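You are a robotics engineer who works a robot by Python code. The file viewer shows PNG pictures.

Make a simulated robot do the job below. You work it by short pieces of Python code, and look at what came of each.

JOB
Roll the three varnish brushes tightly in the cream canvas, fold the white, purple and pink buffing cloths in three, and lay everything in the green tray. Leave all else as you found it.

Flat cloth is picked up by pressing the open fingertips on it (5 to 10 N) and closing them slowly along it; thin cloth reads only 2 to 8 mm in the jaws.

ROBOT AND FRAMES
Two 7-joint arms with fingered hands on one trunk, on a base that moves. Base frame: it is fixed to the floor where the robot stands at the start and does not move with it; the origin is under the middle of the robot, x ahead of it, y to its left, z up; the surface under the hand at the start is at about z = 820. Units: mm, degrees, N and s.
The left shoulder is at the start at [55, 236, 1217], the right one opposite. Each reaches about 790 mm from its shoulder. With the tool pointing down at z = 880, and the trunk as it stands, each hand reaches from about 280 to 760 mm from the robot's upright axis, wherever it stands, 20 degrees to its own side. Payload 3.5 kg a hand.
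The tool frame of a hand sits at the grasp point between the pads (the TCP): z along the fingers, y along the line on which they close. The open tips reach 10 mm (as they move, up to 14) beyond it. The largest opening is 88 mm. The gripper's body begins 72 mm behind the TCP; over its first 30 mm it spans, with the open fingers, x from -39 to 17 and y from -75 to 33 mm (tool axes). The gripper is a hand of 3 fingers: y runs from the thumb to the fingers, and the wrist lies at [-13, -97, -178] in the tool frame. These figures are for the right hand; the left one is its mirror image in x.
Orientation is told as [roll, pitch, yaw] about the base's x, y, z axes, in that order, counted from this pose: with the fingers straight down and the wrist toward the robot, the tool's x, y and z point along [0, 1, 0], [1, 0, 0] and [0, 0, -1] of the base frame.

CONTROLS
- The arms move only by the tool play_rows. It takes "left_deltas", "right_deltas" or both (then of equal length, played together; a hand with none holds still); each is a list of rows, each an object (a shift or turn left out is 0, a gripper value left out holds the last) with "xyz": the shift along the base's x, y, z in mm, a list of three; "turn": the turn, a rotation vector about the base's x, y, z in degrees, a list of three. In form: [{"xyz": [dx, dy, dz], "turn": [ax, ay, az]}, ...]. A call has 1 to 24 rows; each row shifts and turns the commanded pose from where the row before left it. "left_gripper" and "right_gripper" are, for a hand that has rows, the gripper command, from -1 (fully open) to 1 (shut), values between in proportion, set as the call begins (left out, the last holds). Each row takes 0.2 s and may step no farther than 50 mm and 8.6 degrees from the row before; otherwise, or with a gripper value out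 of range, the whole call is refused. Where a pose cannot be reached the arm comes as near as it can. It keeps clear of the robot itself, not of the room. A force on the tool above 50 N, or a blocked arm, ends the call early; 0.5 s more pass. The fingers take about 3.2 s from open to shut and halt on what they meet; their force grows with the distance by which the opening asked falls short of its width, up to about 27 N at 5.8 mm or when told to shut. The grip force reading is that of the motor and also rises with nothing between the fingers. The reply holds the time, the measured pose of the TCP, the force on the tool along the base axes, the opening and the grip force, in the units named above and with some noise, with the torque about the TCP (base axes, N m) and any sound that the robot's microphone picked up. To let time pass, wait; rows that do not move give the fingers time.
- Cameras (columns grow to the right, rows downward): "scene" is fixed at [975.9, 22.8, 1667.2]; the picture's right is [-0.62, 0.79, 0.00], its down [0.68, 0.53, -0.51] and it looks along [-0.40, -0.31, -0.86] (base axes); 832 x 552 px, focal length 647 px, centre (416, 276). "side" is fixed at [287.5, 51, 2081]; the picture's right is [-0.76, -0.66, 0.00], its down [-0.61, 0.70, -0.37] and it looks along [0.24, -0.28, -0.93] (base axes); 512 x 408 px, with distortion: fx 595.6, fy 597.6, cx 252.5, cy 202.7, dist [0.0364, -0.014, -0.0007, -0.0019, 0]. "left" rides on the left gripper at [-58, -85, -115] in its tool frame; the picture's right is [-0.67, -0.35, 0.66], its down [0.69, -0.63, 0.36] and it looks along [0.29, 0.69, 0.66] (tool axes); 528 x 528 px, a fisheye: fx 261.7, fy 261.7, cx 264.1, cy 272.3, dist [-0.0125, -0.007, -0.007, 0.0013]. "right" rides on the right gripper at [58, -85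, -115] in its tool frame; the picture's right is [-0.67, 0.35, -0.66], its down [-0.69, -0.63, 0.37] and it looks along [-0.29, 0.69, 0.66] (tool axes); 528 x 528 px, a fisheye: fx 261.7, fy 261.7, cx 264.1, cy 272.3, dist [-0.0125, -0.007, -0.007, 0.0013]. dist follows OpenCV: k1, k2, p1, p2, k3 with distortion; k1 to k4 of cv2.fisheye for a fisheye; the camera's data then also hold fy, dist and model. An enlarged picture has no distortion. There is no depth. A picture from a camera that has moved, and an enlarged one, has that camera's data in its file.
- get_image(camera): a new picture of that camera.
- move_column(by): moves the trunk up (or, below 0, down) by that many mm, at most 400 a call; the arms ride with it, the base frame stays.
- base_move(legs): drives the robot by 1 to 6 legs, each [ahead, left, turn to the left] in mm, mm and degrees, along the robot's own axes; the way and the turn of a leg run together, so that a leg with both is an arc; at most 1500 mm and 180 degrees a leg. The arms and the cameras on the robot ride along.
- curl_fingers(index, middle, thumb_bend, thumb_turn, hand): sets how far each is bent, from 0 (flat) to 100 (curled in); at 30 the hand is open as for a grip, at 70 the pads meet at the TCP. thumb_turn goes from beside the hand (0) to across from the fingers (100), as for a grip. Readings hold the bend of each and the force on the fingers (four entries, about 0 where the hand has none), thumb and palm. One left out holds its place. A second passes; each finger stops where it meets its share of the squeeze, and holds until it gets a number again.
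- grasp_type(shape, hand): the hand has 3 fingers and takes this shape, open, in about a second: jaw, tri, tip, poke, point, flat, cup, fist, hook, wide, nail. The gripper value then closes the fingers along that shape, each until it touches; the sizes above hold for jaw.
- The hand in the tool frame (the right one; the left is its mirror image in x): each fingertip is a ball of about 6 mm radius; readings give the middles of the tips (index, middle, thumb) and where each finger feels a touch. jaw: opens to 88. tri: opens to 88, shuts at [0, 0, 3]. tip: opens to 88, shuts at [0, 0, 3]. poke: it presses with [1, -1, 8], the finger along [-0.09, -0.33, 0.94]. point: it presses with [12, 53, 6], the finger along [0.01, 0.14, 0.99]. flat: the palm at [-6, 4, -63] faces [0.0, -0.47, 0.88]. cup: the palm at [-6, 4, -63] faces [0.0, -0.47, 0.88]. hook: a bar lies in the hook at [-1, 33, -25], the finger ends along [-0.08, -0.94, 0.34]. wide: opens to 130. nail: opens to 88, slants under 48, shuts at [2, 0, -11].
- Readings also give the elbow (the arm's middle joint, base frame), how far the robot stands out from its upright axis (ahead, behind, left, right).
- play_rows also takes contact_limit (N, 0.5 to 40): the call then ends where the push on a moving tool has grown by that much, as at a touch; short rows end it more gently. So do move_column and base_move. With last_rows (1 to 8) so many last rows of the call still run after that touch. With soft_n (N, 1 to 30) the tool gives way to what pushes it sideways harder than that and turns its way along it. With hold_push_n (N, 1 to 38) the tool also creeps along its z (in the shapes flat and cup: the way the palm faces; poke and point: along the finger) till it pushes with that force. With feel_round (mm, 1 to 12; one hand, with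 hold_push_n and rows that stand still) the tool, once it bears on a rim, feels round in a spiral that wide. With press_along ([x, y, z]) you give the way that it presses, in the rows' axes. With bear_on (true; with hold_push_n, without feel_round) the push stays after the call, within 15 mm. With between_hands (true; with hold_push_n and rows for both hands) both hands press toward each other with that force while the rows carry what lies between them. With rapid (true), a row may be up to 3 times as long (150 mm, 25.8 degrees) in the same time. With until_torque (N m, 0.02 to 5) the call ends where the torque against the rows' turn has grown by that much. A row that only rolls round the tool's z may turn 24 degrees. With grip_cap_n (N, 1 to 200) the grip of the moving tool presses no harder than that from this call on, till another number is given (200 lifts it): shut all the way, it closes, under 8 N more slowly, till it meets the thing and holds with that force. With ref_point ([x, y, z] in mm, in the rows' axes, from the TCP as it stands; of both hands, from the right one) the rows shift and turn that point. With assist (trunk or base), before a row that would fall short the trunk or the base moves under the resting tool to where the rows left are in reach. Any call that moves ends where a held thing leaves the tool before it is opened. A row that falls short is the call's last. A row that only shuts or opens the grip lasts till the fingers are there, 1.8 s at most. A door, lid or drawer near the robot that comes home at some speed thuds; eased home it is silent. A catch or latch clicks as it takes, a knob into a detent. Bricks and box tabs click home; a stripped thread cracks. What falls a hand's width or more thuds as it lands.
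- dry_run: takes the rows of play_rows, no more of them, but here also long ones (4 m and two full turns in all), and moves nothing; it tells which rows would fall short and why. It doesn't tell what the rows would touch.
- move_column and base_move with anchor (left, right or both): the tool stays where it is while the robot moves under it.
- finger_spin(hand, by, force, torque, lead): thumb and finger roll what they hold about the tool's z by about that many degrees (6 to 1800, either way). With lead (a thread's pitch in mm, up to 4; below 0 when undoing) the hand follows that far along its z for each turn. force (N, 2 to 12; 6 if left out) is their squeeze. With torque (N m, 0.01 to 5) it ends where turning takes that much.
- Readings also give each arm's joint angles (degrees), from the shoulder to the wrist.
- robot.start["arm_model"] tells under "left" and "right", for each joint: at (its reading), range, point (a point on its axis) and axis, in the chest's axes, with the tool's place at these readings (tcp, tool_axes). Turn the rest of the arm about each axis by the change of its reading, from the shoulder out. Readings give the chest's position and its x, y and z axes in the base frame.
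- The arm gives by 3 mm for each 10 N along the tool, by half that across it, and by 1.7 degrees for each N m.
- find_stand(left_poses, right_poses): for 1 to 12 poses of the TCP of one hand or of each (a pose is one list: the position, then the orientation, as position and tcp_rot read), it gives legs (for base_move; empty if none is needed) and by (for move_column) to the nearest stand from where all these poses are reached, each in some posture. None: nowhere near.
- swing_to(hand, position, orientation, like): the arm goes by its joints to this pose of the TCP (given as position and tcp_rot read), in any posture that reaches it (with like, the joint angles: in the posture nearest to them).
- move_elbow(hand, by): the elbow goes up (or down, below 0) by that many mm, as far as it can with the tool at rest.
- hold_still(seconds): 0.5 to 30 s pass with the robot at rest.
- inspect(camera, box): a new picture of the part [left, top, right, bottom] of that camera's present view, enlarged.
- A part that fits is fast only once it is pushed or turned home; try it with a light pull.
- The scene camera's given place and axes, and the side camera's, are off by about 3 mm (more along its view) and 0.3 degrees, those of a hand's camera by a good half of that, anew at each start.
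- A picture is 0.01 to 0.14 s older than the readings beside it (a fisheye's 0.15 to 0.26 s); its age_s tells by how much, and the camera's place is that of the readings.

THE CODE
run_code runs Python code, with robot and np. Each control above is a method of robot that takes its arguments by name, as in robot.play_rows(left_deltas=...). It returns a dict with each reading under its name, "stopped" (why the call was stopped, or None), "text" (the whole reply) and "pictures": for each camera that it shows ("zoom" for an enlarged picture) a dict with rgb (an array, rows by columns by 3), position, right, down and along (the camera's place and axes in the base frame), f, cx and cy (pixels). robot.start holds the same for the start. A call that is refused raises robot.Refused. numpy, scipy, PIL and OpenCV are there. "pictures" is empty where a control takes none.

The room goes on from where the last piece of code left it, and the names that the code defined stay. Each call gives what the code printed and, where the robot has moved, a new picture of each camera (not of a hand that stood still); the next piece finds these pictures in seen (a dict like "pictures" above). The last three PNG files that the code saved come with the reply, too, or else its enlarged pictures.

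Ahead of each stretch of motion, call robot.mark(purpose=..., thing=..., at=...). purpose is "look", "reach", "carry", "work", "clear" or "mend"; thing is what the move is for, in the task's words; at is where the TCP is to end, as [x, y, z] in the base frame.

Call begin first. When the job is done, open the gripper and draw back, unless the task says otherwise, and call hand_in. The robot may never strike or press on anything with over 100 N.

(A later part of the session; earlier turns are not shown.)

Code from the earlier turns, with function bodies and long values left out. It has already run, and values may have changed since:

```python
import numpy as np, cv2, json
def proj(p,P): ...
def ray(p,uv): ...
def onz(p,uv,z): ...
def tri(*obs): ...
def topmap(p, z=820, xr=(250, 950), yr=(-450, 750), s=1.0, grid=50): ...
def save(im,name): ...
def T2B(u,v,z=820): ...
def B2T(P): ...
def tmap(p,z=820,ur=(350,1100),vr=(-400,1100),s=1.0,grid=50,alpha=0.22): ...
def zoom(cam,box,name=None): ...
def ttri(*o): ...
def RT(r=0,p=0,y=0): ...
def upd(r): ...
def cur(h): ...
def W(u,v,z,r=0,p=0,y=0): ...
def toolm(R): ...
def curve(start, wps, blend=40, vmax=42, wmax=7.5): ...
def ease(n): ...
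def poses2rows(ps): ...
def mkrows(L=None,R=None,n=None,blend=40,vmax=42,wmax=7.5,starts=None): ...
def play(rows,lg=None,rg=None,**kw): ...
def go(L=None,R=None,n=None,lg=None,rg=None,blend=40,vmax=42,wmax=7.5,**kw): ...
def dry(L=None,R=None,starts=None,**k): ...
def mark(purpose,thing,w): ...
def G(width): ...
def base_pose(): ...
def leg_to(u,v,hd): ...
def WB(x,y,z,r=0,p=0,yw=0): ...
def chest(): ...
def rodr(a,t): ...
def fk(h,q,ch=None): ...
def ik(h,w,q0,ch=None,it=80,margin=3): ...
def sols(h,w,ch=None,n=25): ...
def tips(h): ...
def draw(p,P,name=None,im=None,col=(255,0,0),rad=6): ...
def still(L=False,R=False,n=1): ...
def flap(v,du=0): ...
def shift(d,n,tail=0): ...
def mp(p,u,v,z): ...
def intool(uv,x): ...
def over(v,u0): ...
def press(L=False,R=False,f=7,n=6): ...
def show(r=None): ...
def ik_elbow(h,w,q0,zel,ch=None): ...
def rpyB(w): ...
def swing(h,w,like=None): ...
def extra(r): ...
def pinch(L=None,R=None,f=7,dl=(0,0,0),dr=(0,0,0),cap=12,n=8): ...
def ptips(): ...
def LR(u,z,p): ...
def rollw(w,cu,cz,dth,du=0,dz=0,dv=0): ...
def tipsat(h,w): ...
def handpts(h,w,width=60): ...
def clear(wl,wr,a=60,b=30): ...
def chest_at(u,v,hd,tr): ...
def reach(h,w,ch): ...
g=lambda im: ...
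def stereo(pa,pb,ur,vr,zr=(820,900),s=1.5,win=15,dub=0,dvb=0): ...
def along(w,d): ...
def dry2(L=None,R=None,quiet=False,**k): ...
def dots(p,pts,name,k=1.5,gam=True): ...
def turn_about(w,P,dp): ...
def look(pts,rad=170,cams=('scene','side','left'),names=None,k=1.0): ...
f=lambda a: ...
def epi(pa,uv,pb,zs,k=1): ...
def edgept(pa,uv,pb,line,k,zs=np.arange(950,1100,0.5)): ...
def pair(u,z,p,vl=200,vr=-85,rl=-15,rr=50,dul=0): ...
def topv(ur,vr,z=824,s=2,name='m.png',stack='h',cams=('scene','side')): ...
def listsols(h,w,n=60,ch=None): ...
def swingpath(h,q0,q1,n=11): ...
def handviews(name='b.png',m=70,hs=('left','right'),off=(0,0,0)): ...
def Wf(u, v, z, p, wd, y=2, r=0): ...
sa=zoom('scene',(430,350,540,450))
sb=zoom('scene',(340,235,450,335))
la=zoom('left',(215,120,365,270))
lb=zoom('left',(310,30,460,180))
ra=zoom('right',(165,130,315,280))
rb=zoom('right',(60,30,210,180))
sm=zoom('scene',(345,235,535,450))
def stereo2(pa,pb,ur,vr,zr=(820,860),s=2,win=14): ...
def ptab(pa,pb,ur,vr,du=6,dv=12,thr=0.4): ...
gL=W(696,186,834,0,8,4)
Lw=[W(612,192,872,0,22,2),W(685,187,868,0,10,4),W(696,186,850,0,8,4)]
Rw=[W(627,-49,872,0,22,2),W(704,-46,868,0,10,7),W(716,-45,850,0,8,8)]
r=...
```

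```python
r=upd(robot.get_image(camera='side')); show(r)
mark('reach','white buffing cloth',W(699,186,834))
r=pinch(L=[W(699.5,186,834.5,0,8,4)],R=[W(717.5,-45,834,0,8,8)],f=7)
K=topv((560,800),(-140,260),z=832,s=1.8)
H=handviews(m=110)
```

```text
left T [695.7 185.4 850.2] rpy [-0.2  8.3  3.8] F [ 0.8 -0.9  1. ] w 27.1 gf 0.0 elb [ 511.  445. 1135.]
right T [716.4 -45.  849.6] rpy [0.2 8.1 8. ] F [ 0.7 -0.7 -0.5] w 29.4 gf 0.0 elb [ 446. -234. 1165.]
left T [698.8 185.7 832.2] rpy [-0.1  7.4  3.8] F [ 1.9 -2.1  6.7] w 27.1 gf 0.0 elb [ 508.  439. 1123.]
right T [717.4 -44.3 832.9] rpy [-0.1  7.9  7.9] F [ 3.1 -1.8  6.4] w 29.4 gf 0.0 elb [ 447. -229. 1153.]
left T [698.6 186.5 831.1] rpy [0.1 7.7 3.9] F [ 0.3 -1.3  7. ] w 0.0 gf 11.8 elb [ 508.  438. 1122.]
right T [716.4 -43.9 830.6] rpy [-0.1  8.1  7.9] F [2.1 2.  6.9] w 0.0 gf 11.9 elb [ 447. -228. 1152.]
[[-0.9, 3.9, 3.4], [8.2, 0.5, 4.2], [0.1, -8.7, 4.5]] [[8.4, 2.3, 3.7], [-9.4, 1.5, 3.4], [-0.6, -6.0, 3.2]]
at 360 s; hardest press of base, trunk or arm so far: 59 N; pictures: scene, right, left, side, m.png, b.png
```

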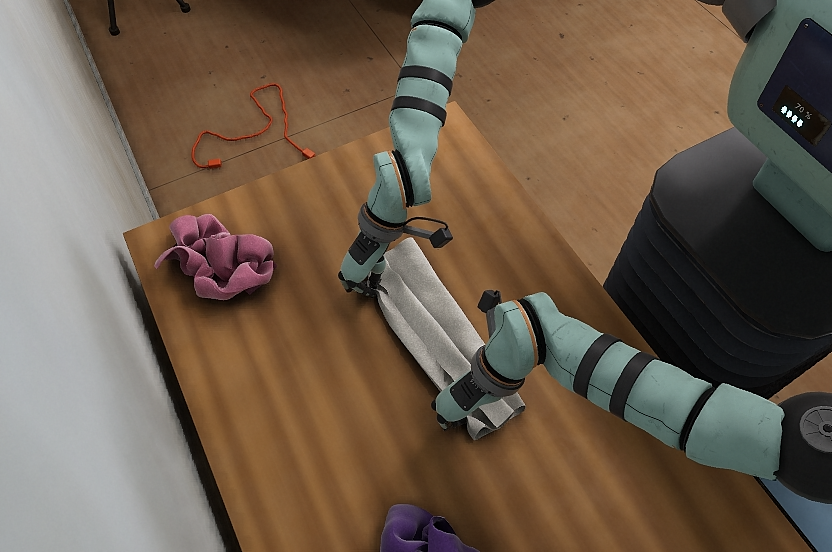

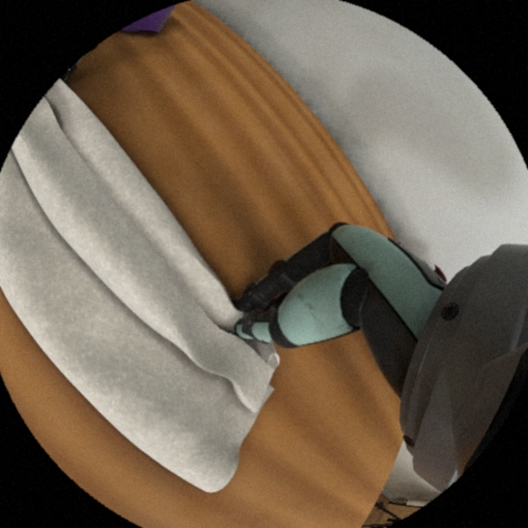

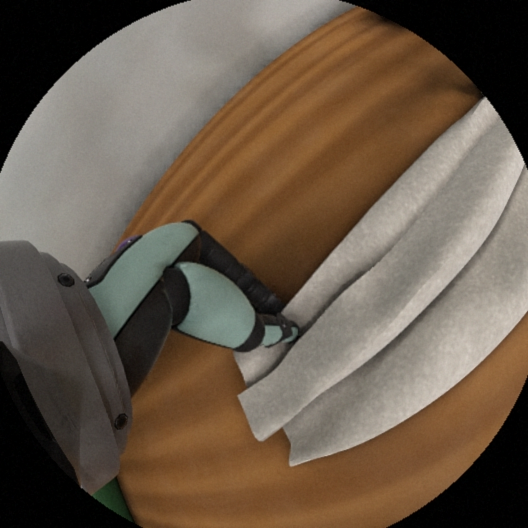

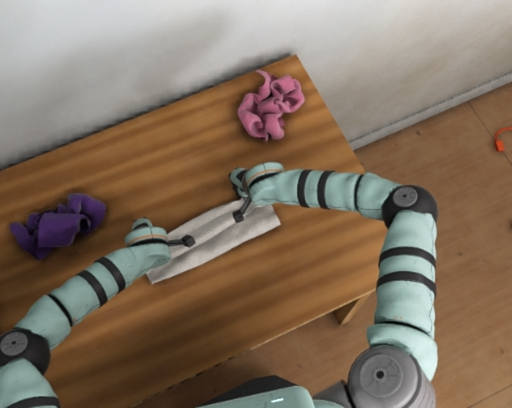

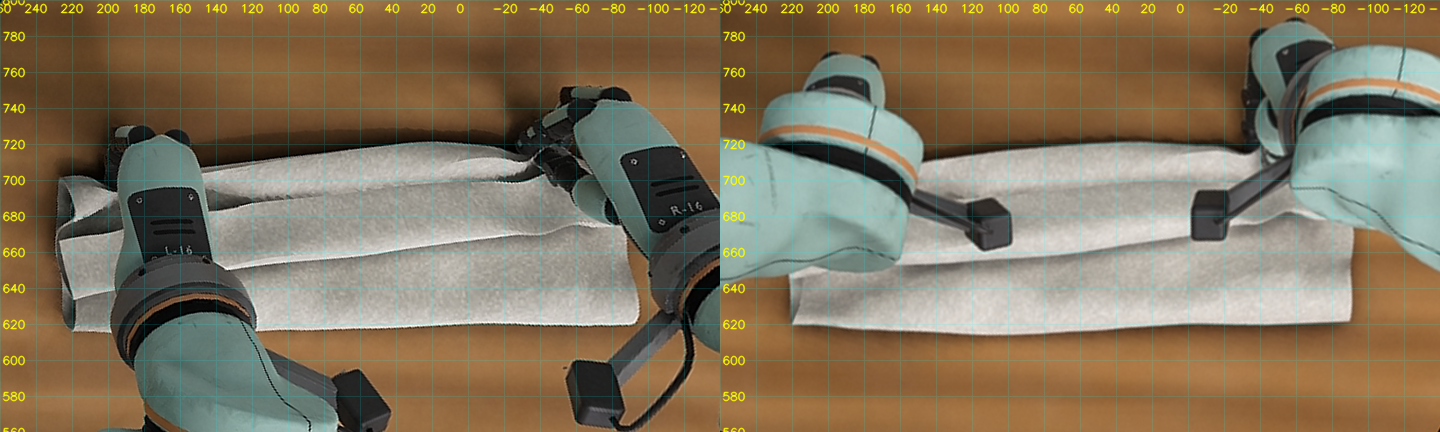

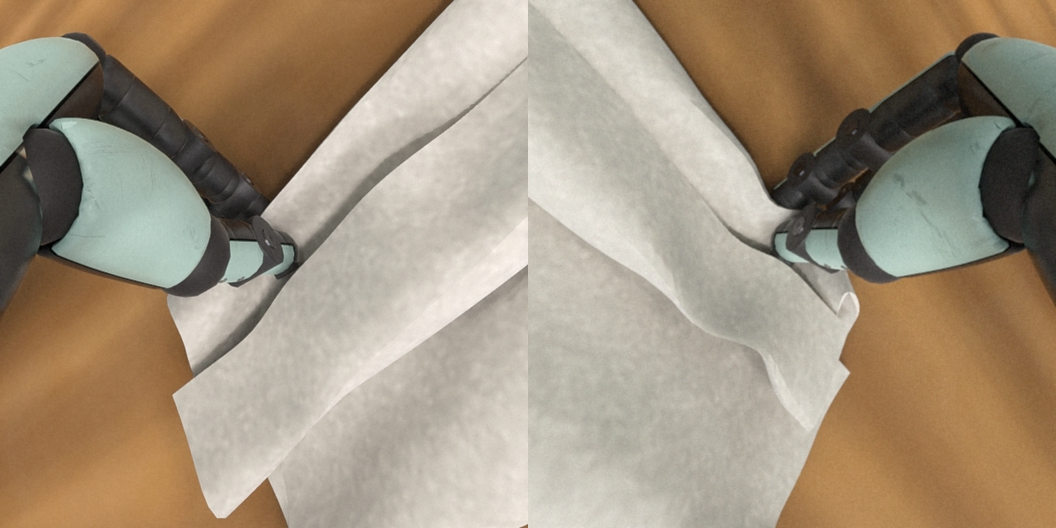

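```python
sa=zoom('scene',(440,365,540,450)); sb=zoom('scene',(345,225,445,310)); save(np.vstack([sa['rgb'],sb['rgb']]),'s.png')
la=zoom('left',(205,320,345,470)); ra=zoom('right',(170,300,310,450)); save(np.hstack([la['rgb'],ra['rgb']]),'b.png')
da=zoom('side',(235,185,295,240)); db=zoom('side',(130,240,190,295)); save(np.hstack([db['rgb'],da['rgb']]),'d.png')
```

```text
at 360 s; hardest press of base, trunk or arm so far: 59 N; pictures: s.png, b.png, d.png
```

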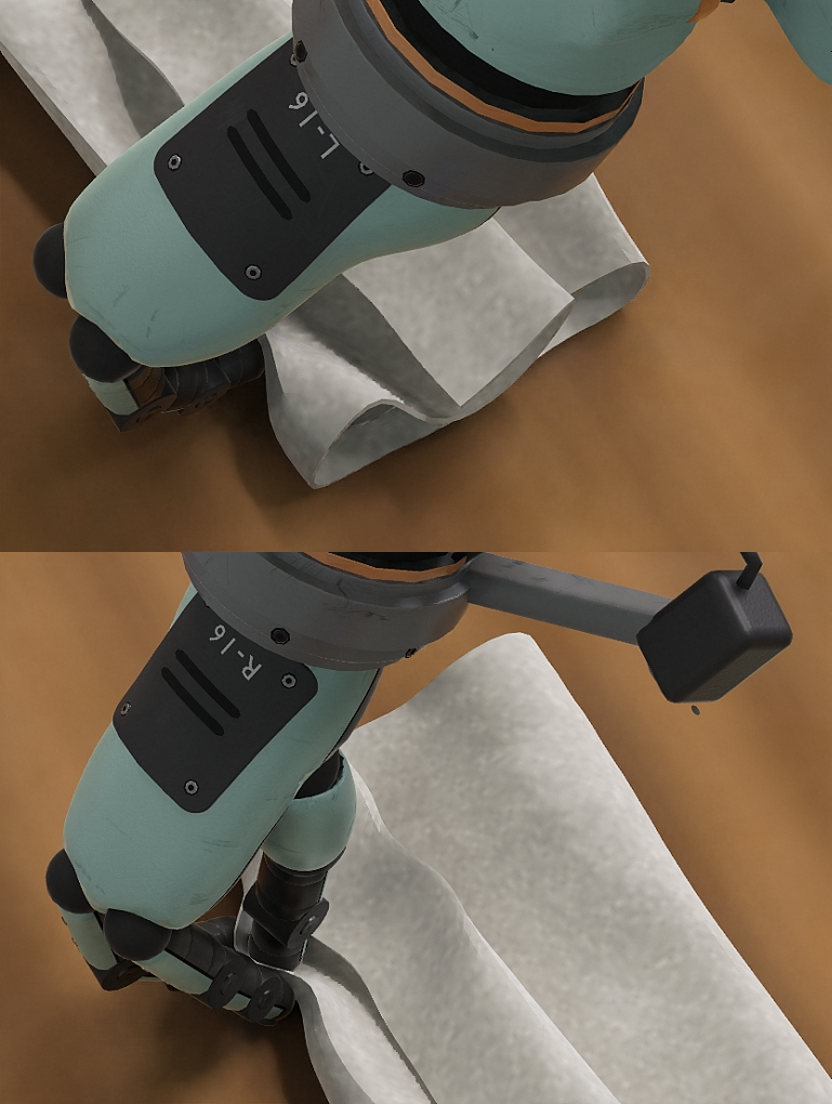

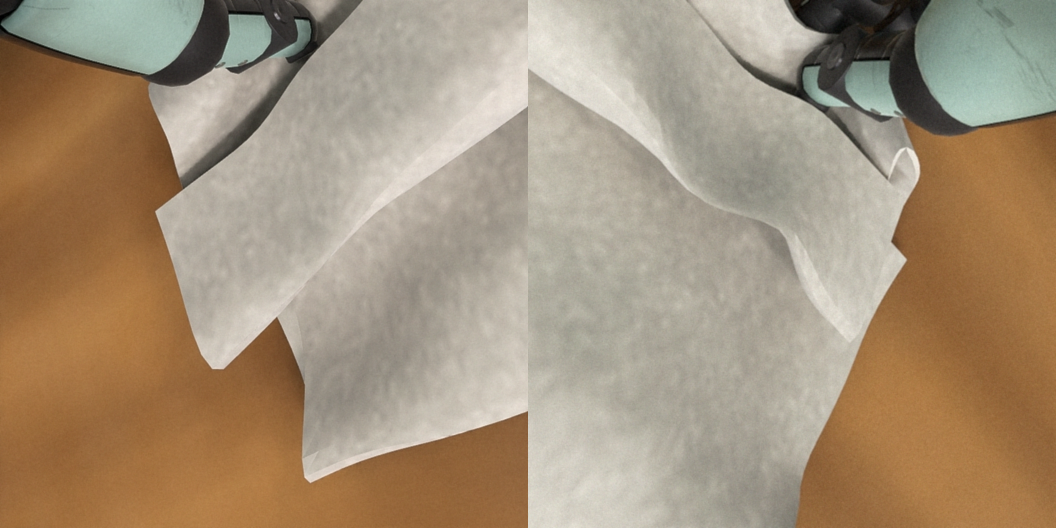

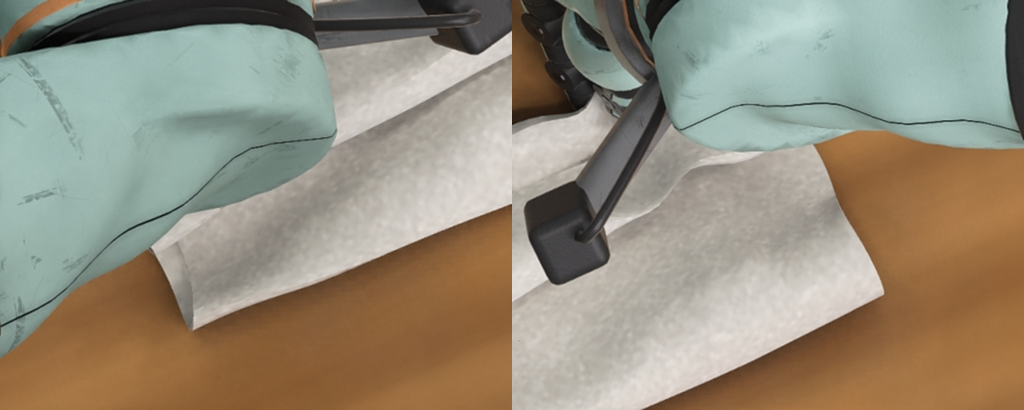

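```python
print('corner',ttri((sa,(461,405)),(la,(156,211))))
print('hem apex',ttri((sa,(573,297)),(la,(218,369))))
print('near fold',ttri((sa,(648,263)),(la,(310,482))))
print('loop top',ttri((sa,(385,400)),(la,(150,92))))
for uv in [(420,355),(380,310),(345,275)]: print('rim',edgept(sa,uv,la,[(156,211),(255,128)],1,np.arange(820,865,0.5)),edgept(sa,uv,la,[(255,128),(310,55)],1,np.arange(820,865,0.5)))
for uv in [(440,418),(415,412)]: print('T edge',edgept(sa,uv,la,[(183,188),(150,92)],1,np.arange(815,865,0.5)))
for uv in [(315,937-552),(362,975-552),(385,1020-552)]: print('right rim',edgept(sb,uv,ra,[(748-528,72),(800-528,97)],1,np.arange(820,865,0.5)),edgept(sb,uv,ra,[(690-528,0),(748-528,72)],1,np.arange(820,865,0.5)))
for z in (826,832,838,844): print(z,B2T(onz(ra,(890-528,180),z)).round(1),B2T(onz(ra,(906-528,260),z)).round(1))
```

```text
corner (array([669.1, 228.9, 840.1]), [1.0, 1.0])
hem apex (array([638. , 221.9, 844.5]), [0.6, 0.6])
near fold (array([616.8, 220.6, 832.3]), [0.7, 0.7])
loop top (array([686.9, 218.8, 844.6]), [5.6, 5.6])
rim [670.2 216.7 841. ] [668.8 215.4 835.5]
rim [671.8 204.3 839. ] [671.3 203.8 837. ]
rim [673.6 193.9 836.5] [673.8 194.2 837.5]
T edge [670.7 227.3 830. ]
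T edge [675.4 224.6 833.5]
right rim [703.  -41.6 831. ] [701.  -46.5 822. ]
right rim [697.7 -28.3 829.5] [698.  -27.8 830.5]
right rim [696.7 -19.4 821.5] [698.8 -14.8 830.5]
826 [708.4 -72.1 826. ] [698.7 -86.2 826. ]
832 [705.3 -68.6 832. ] [696.1 -82.  832. ]
838 [702.3 -65.  838. ] [693.5 -77.8 838. ]
844 [699.2 -61.5 844. ] [690.9 -73.7 844. ]
at 360 s; hardest press of base, trunk or arm so far: 59 N; pictures: none, as the robot has not moved
```

```python
mark('mend','white buffing cloth',W(660,186,840))
pl,pr=cur('left'),cur('right')
Lw=[(pl[0]+T2B(-15,-1,2.0),pl[1])]; Rw=[(pr[0]+T2B(-15,-2,1.0),pr[1])]
r=go(Lw,Rw,n=6,lg=G(30),rg=G(30)); show(r); ptips()
K=topv((560,800),(-140,260),z=832,s=1.8)
H=handviews(m=110)
```

```text
left T [684.  185.5 833.4] rpy [-0.1  7.3  3.9] F [ 1.6 -1.   7.3] w 31.7 gf 0.0 elb [ 507.  444. 1123.]
right T [702.8 -46.  833.3] rpy [-0.1  7.6  8. ] F [ 3.6 -0.4 10.8] w 34.6 gf 0.0 elb [ 440. -239. 1154.]
left [[708.1, 181.9, 826.1], [703.5, 196.2, 827.1], [661.7, 184.1, 834.2]]
right [[726.4, -38.3, 826.9], [728.0, -51.6, 826.3], [680.5, -49.2, 834.9]]
at 361 s; hardest press of base, trunk or arm so far: 59 N; pictures: scene, right, left, side, m.png, b.png
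```

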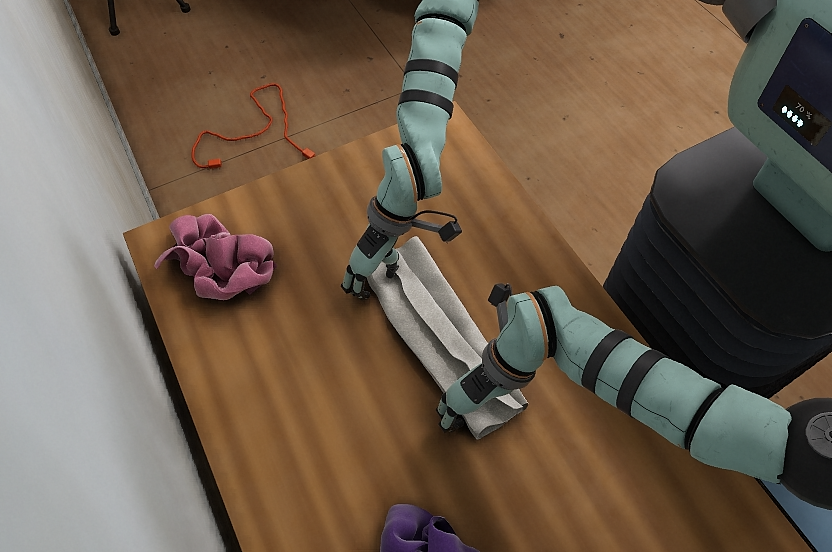

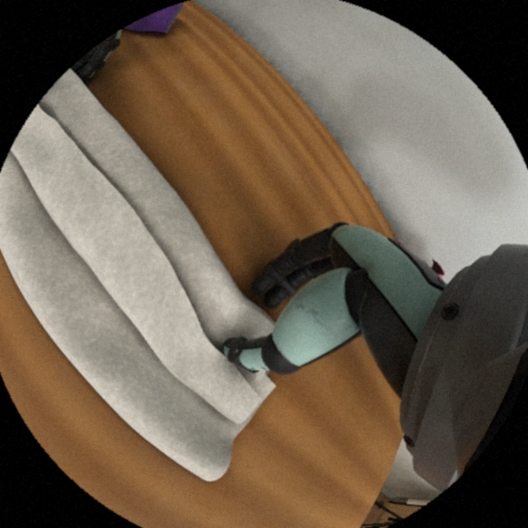

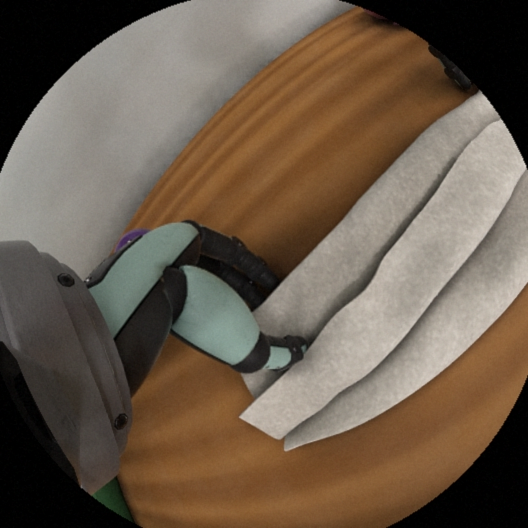

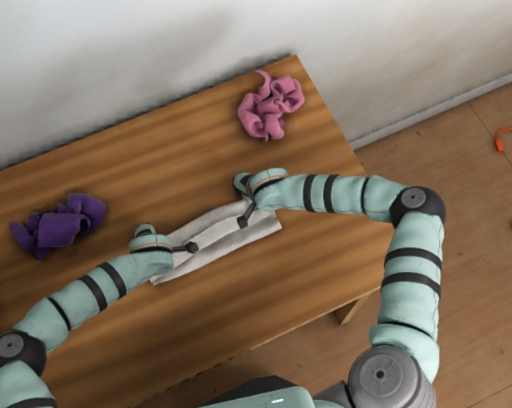

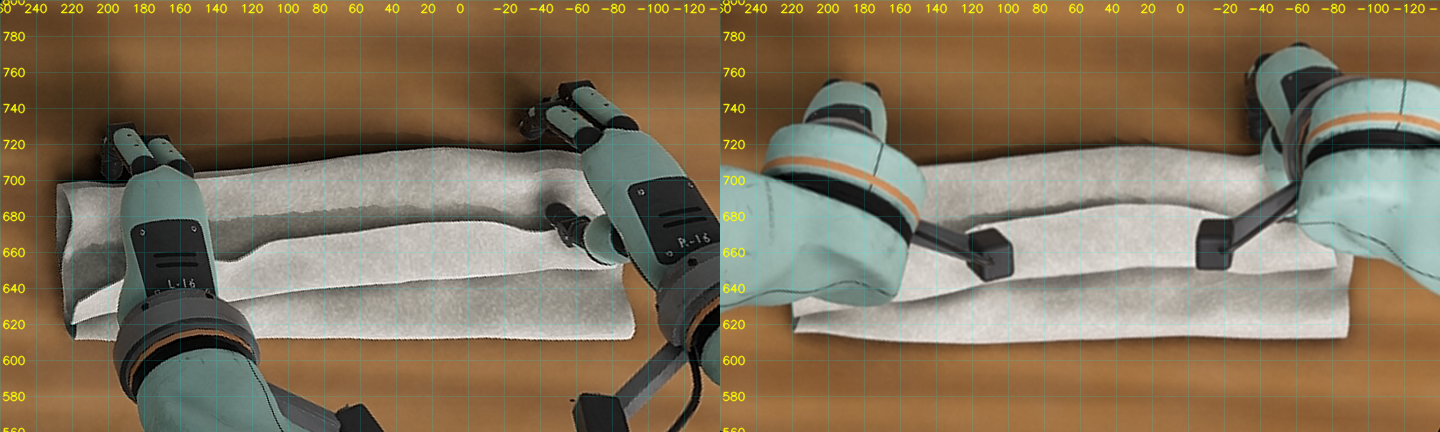

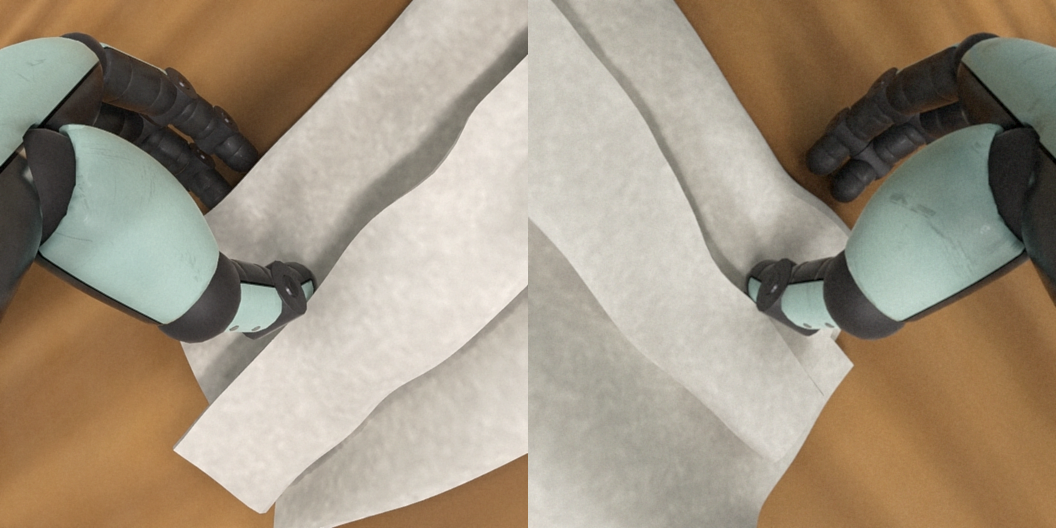

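```python
pl,pr=cur('left'),cur('right')
Lw=[(pl[0]+T2B(-10,-0.7,6),pl[1]),(pl[0]+T2B(-26,-1.8,9),pl[1])]; Rw=[(pr[0]+T2B(-10,-1.4,4),pr[1]),(pr[0]+T2B(-26,-3.6,8),pr[1])]
r=go(Lw,Rw,n=10,blend=8,lg=G(84),rg=G(86)); show(r); ptips()
K=topv((560,800),(-140,260),z=832,s=1.8)
H=handviews(m=130,off=(-20,0,0))
```

```text
left T [657.5 183.2 839.5] rpy [0.1 7.7 3.9] F [0.2 0.3 1.2] w 80.4 gf 0.1 elb [ 508.  453. 1126.]
right T [675.5 -50.6 837.1] rpy [-0.2  8.2  7.9] F [ 1.5 -1.3  1.1] w 81.9 gf 0.1 elb [ 425. -255. 1160.]
left [[704.9, 181.4, 829.9], [704.0, 195.6, 829.5], [610.3, 179.9, 844.4]]
right [[721.5, -39.6, 827.9], [722.6, -53.2, 826.1], [627.7, -57.2, 843.0]]
at 364 s; hardest press of base, trunk or arm so far: 59 N; pictures: scene, right, left, side, m.png, b.png
```

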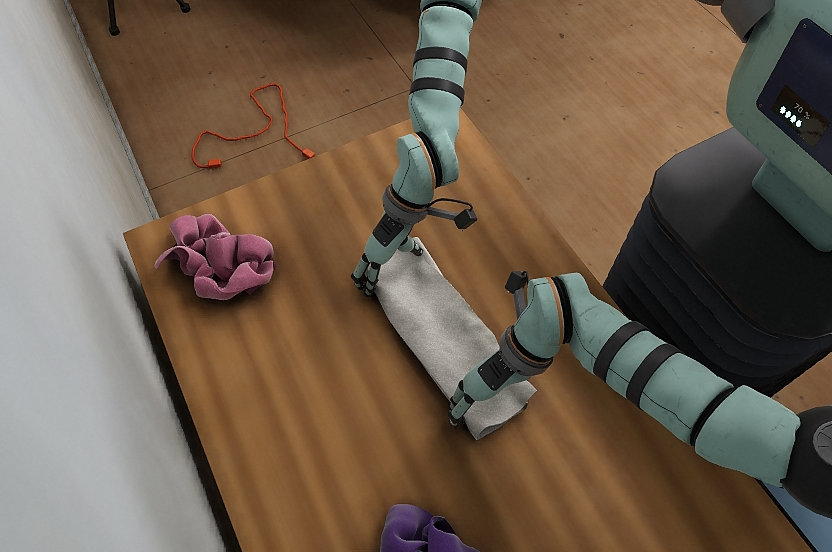

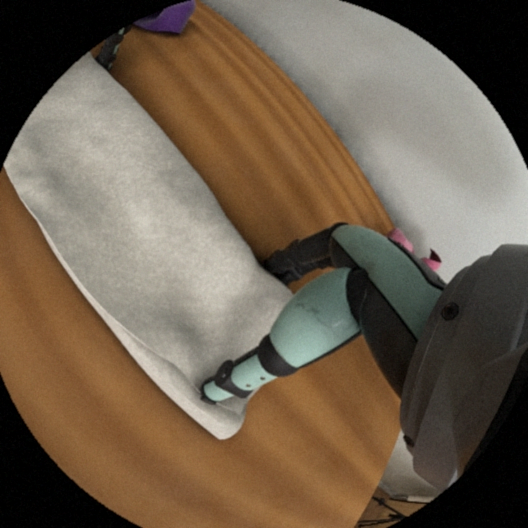

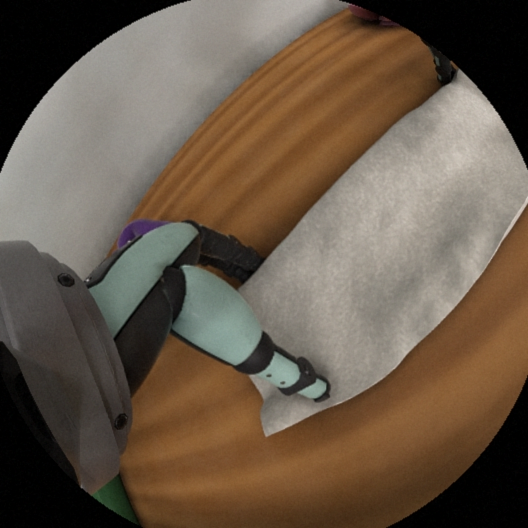

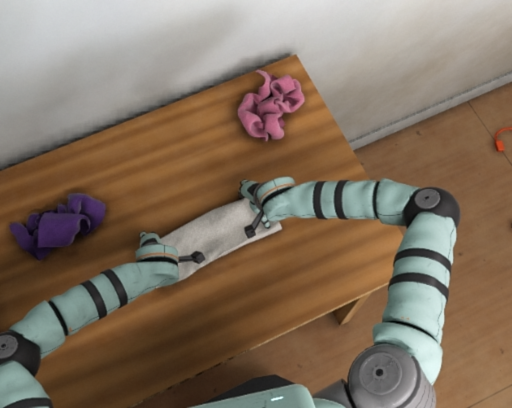

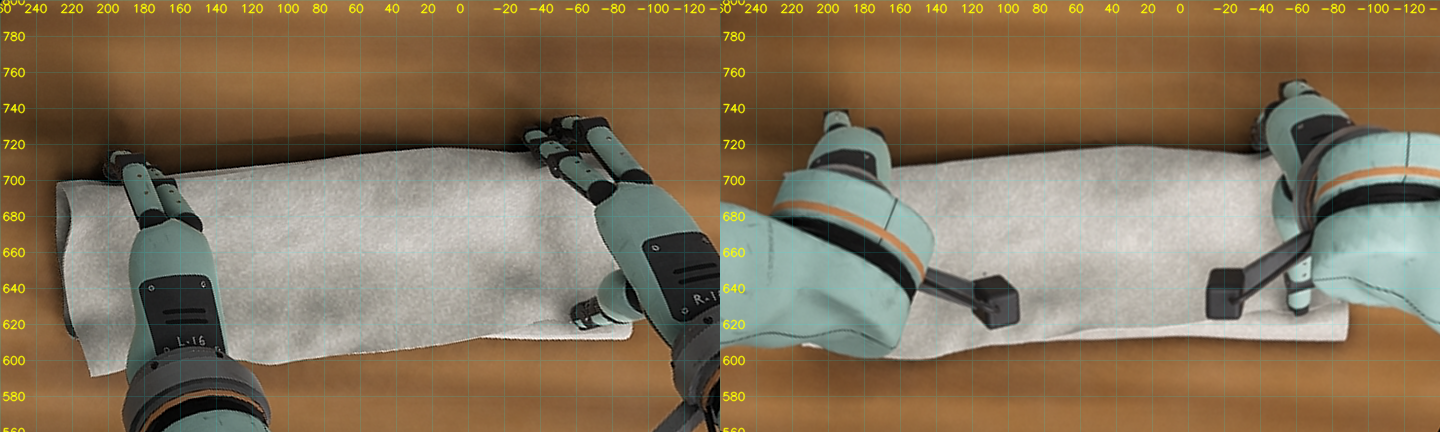

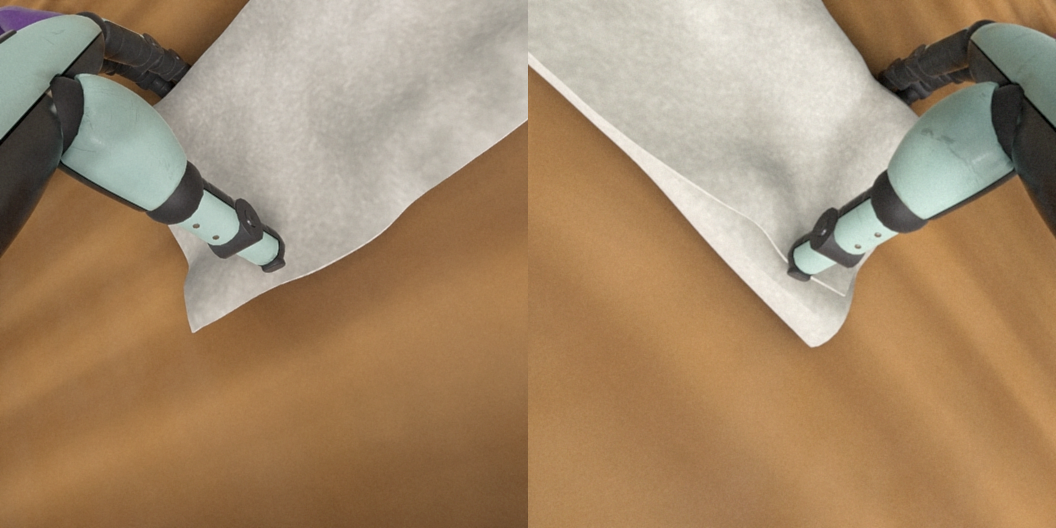

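```python
gL=W(614,184,834,0,-6,14); gR=W(627,-45,834,0,-6,15)
Lw=[W(655,183,866,0,4,6),W(622,184,866,0,-5,13),W(614,184,856,0,-6,14)]; Rw=[W(673,-50,866,0,4,9),W(636,-46,866,0,-5,14),W(627,-45,856,0,-6,15)]
mark('reach','white buffing cloth',gL)
r=go(Lw,Rw,n=9,blend=18,lg=G(40),rg=G(38)); show(r); ptips()
K=topv((560,800),(-140,260),z=834,s=1.8)
H=handviews(m=110,off=(0,0,-15))
```

```text
left T [613.3 183.5 856. ] rpy [-0.  -5.7 14. ] F [0.1 1.2 0.4] w 39.3 gf 0.0 elb [ 508.  440. 1124.]
right T [626.9 -44.9 855.5] rpy [-0.  -6.  15.3] F [ 2.9  1.4 -0.8] w 38.2 gf 0.1 elb [ 368. -297. 1152.]
left [[639.9, 184.2, 855.1], [636.7, 199.1, 855.1], [588.2, 177.0, 850.3]]
right [[649.1, -33.6, 854.8], [653.6, -46.9, 854.9], [601.7, -51.2, 850.9]]
at 366 s; hardest press of base, trunk or arm so far: 59 N; pictures: scene, right, left, side, m.png, b.png
```

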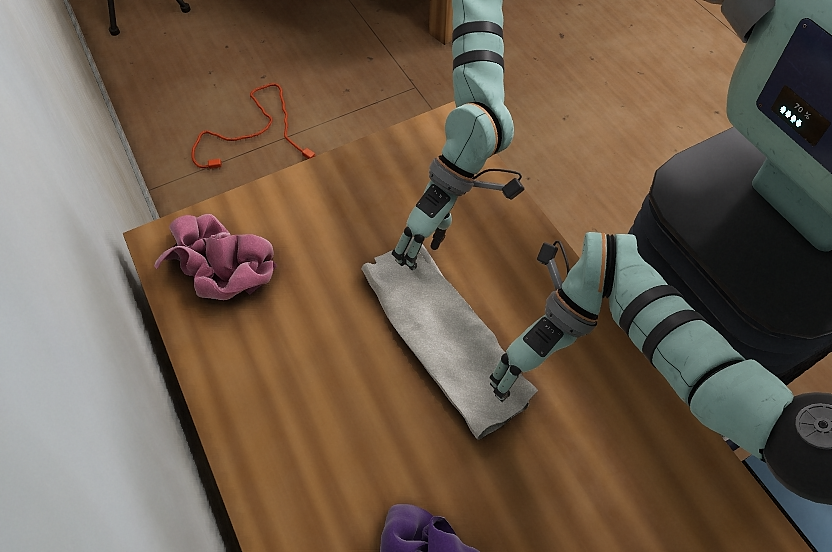

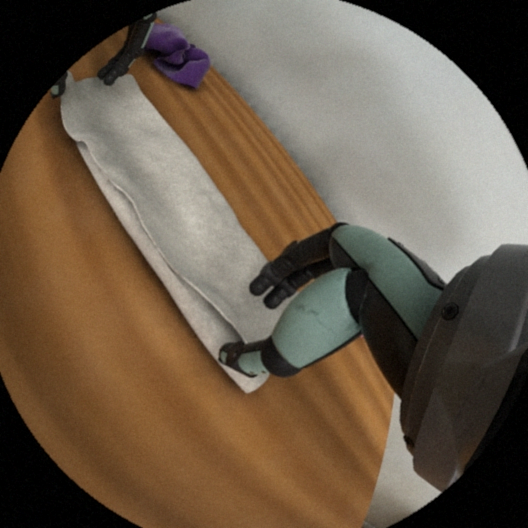

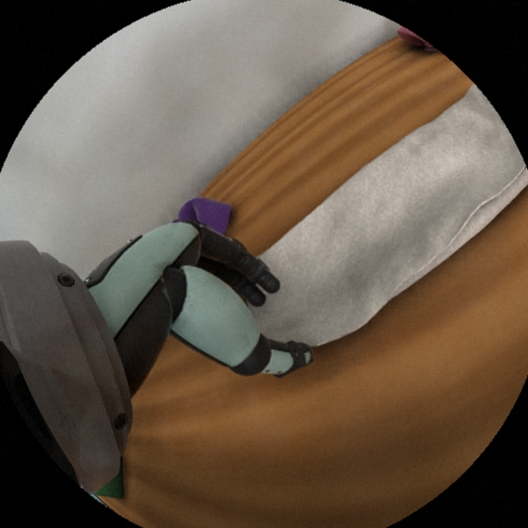

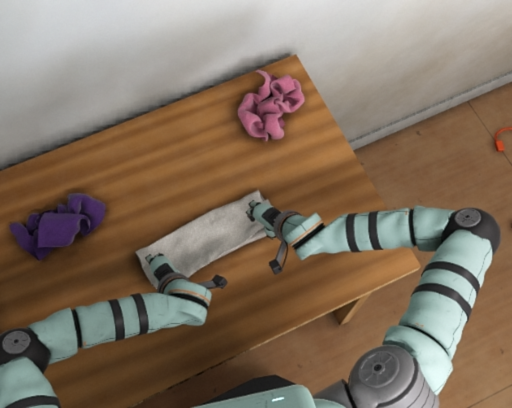

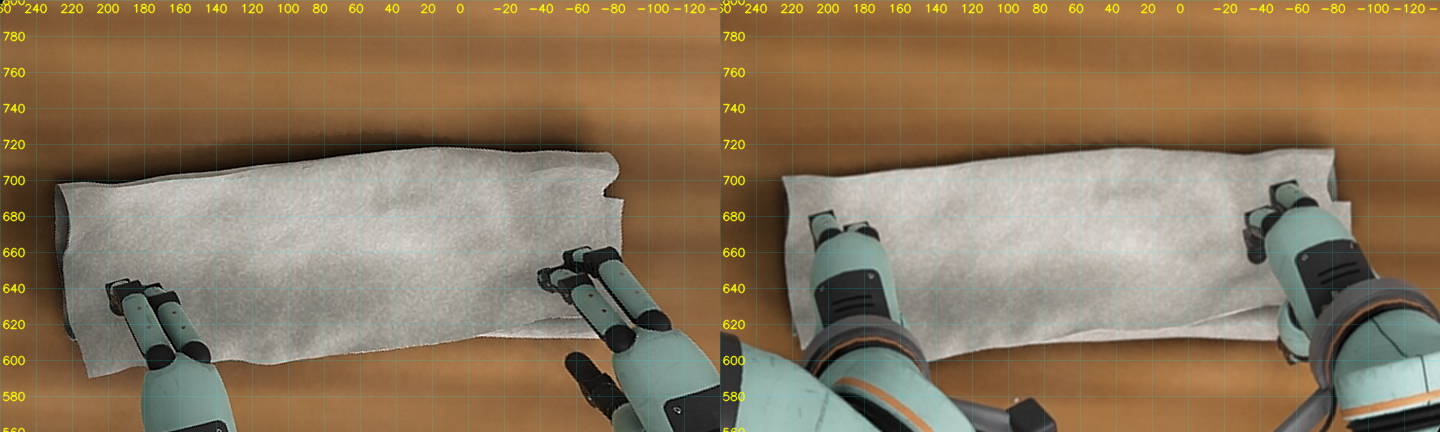

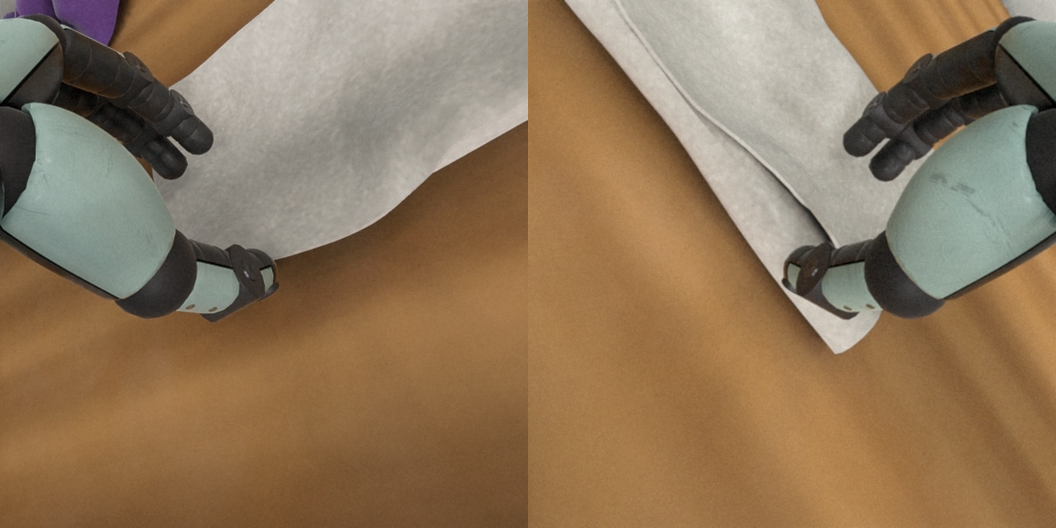

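```python
d=T2B(11*np.cos(np.radians(14)),11*np.sin(np.radians(14)),0)
r=pinch(L=[W(613.5,183.5,834.5,0,-6,14)],R=[W(627.5,-45,834,0,-6,15)],f=6,dl=tuple(float(x) for x in d),dr=tuple(float(x) for x in d*0.3),n=9)
K=topv((560,800),(-140,260),z=834,s=1.8)
H=handviews(m=90)
```

```text
left T [613.9 183.7 833. ] rpy [-0.4 -5.7 14. ] F [0.2 1.2 6.2] w 39.5 gf 0.0 elb [ 503.  437. 1110.]
right T [627.1 -44.8 832.3] rpy [ 0.1 -5.8 14.9] F [1.3 1.1 3.7] w 38.2 gf 0.1 elb [ 371. -292. 1138.]
left T [625.4 186.4 832.9] rpy [-0.3 -6.1 14. ] F [0.8 1.5 6.7] w 0.0 gf 12.5 elb [ 503.  438. 1111.]
right T [631.2 -43.5 832.3] rpy [ 0.  -6.1 14.9] F [-0.1 -0.4  6.3] w 0.0 gf 11.5 elb [ 374. -289. 1136.]
[[-8.1, -1.5, 1.9], [9.7, 2.2, 3.2], [-0.5, -13.4, 4.0]] [[5.0, 0.0, 3.2], [-8.7, 4.3, 4.6], [0.3, -12.9, 2.5]]
at 372 s; hardest press of base, trunk or arm so far: 59 N; pictures: scene, right, left, side, m.png, b.png
```

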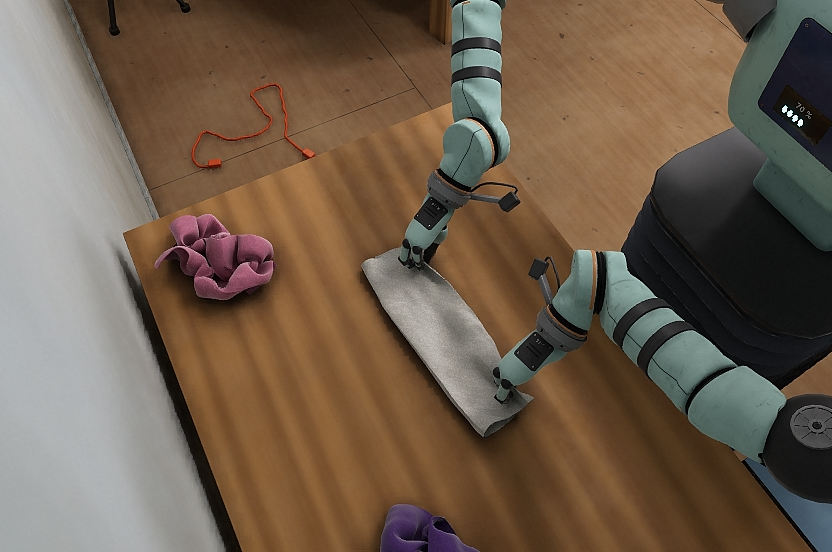

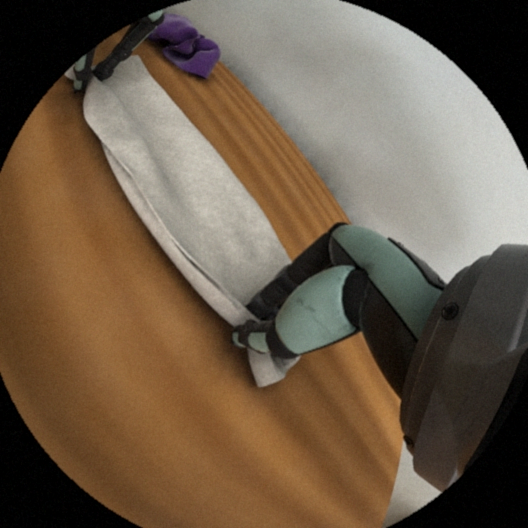

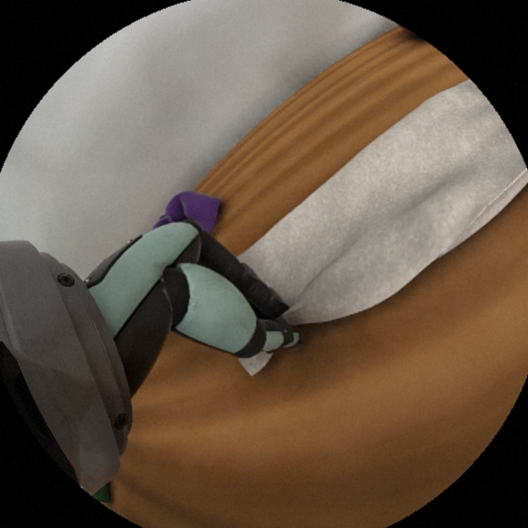

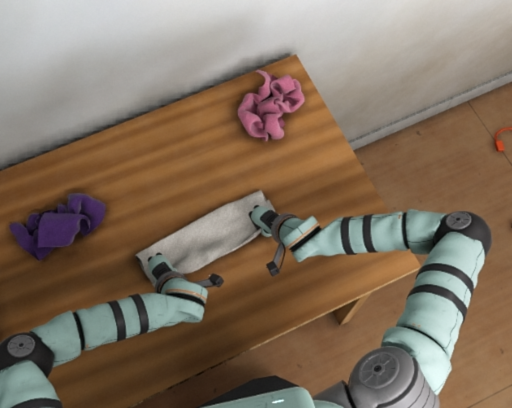

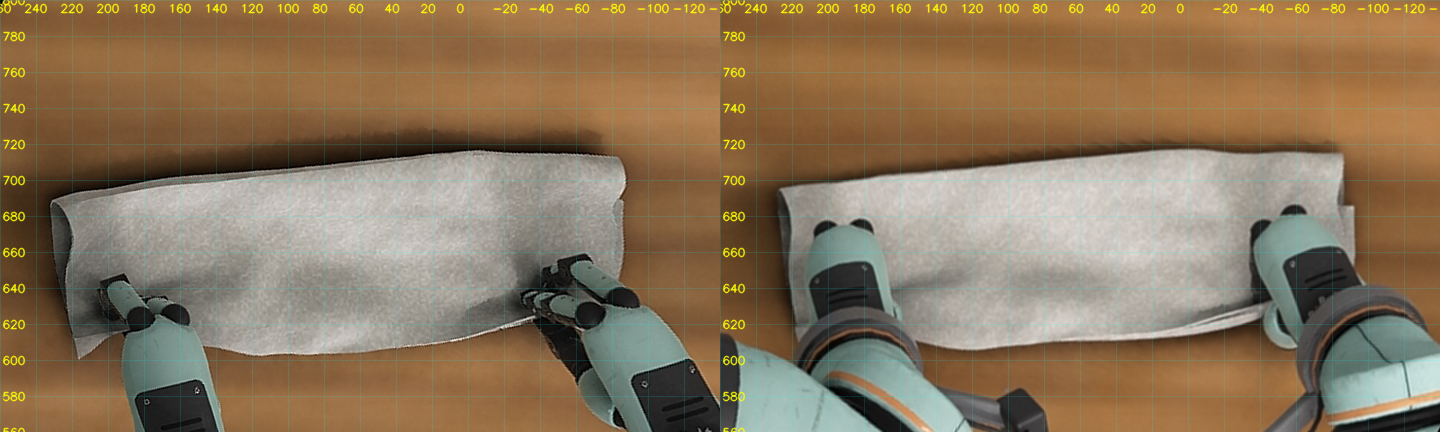

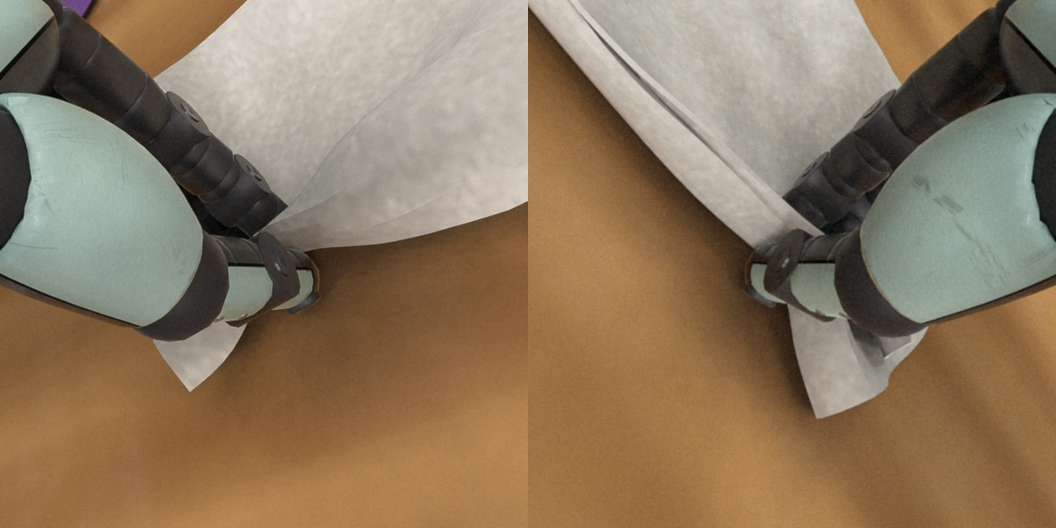

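```python
Lw=[W(635,186.5,875,0,-8,14),W(655,187,960,0,-12,14)]; Rw=[W(641,-43.5,875,0,-8,15),W(661,-44,960,0,-12,15)]
mark('carry','white buffing cloth',W(680,850,838))
r=go(Lw,Rw,n=9,blend=30); show(r)
K=look([(655,230,960),(655,-90,960),(655,230,850),(655,-90,850)],40,cams=('scene','side'))
```

```text
left T [655.  187.1 957.4] rpy [  0.1 -12.   13.9] F [-1.1  1.3  0.8] w 0.0 gf 12.4 elb [ 520.  447. 1182.]
right T [661.6 -44.6 957.1] rpy [  0. -12.  15.] F [ 1.7  1.5 -2.8] w 0.0 gf 12.0 elb [ 367. -304. 1204.]
at 375 s; hardest press of base, trunk or arm so far: 59 N; pictures: scene, right, left, side, k_scene.png, k_side.png
```

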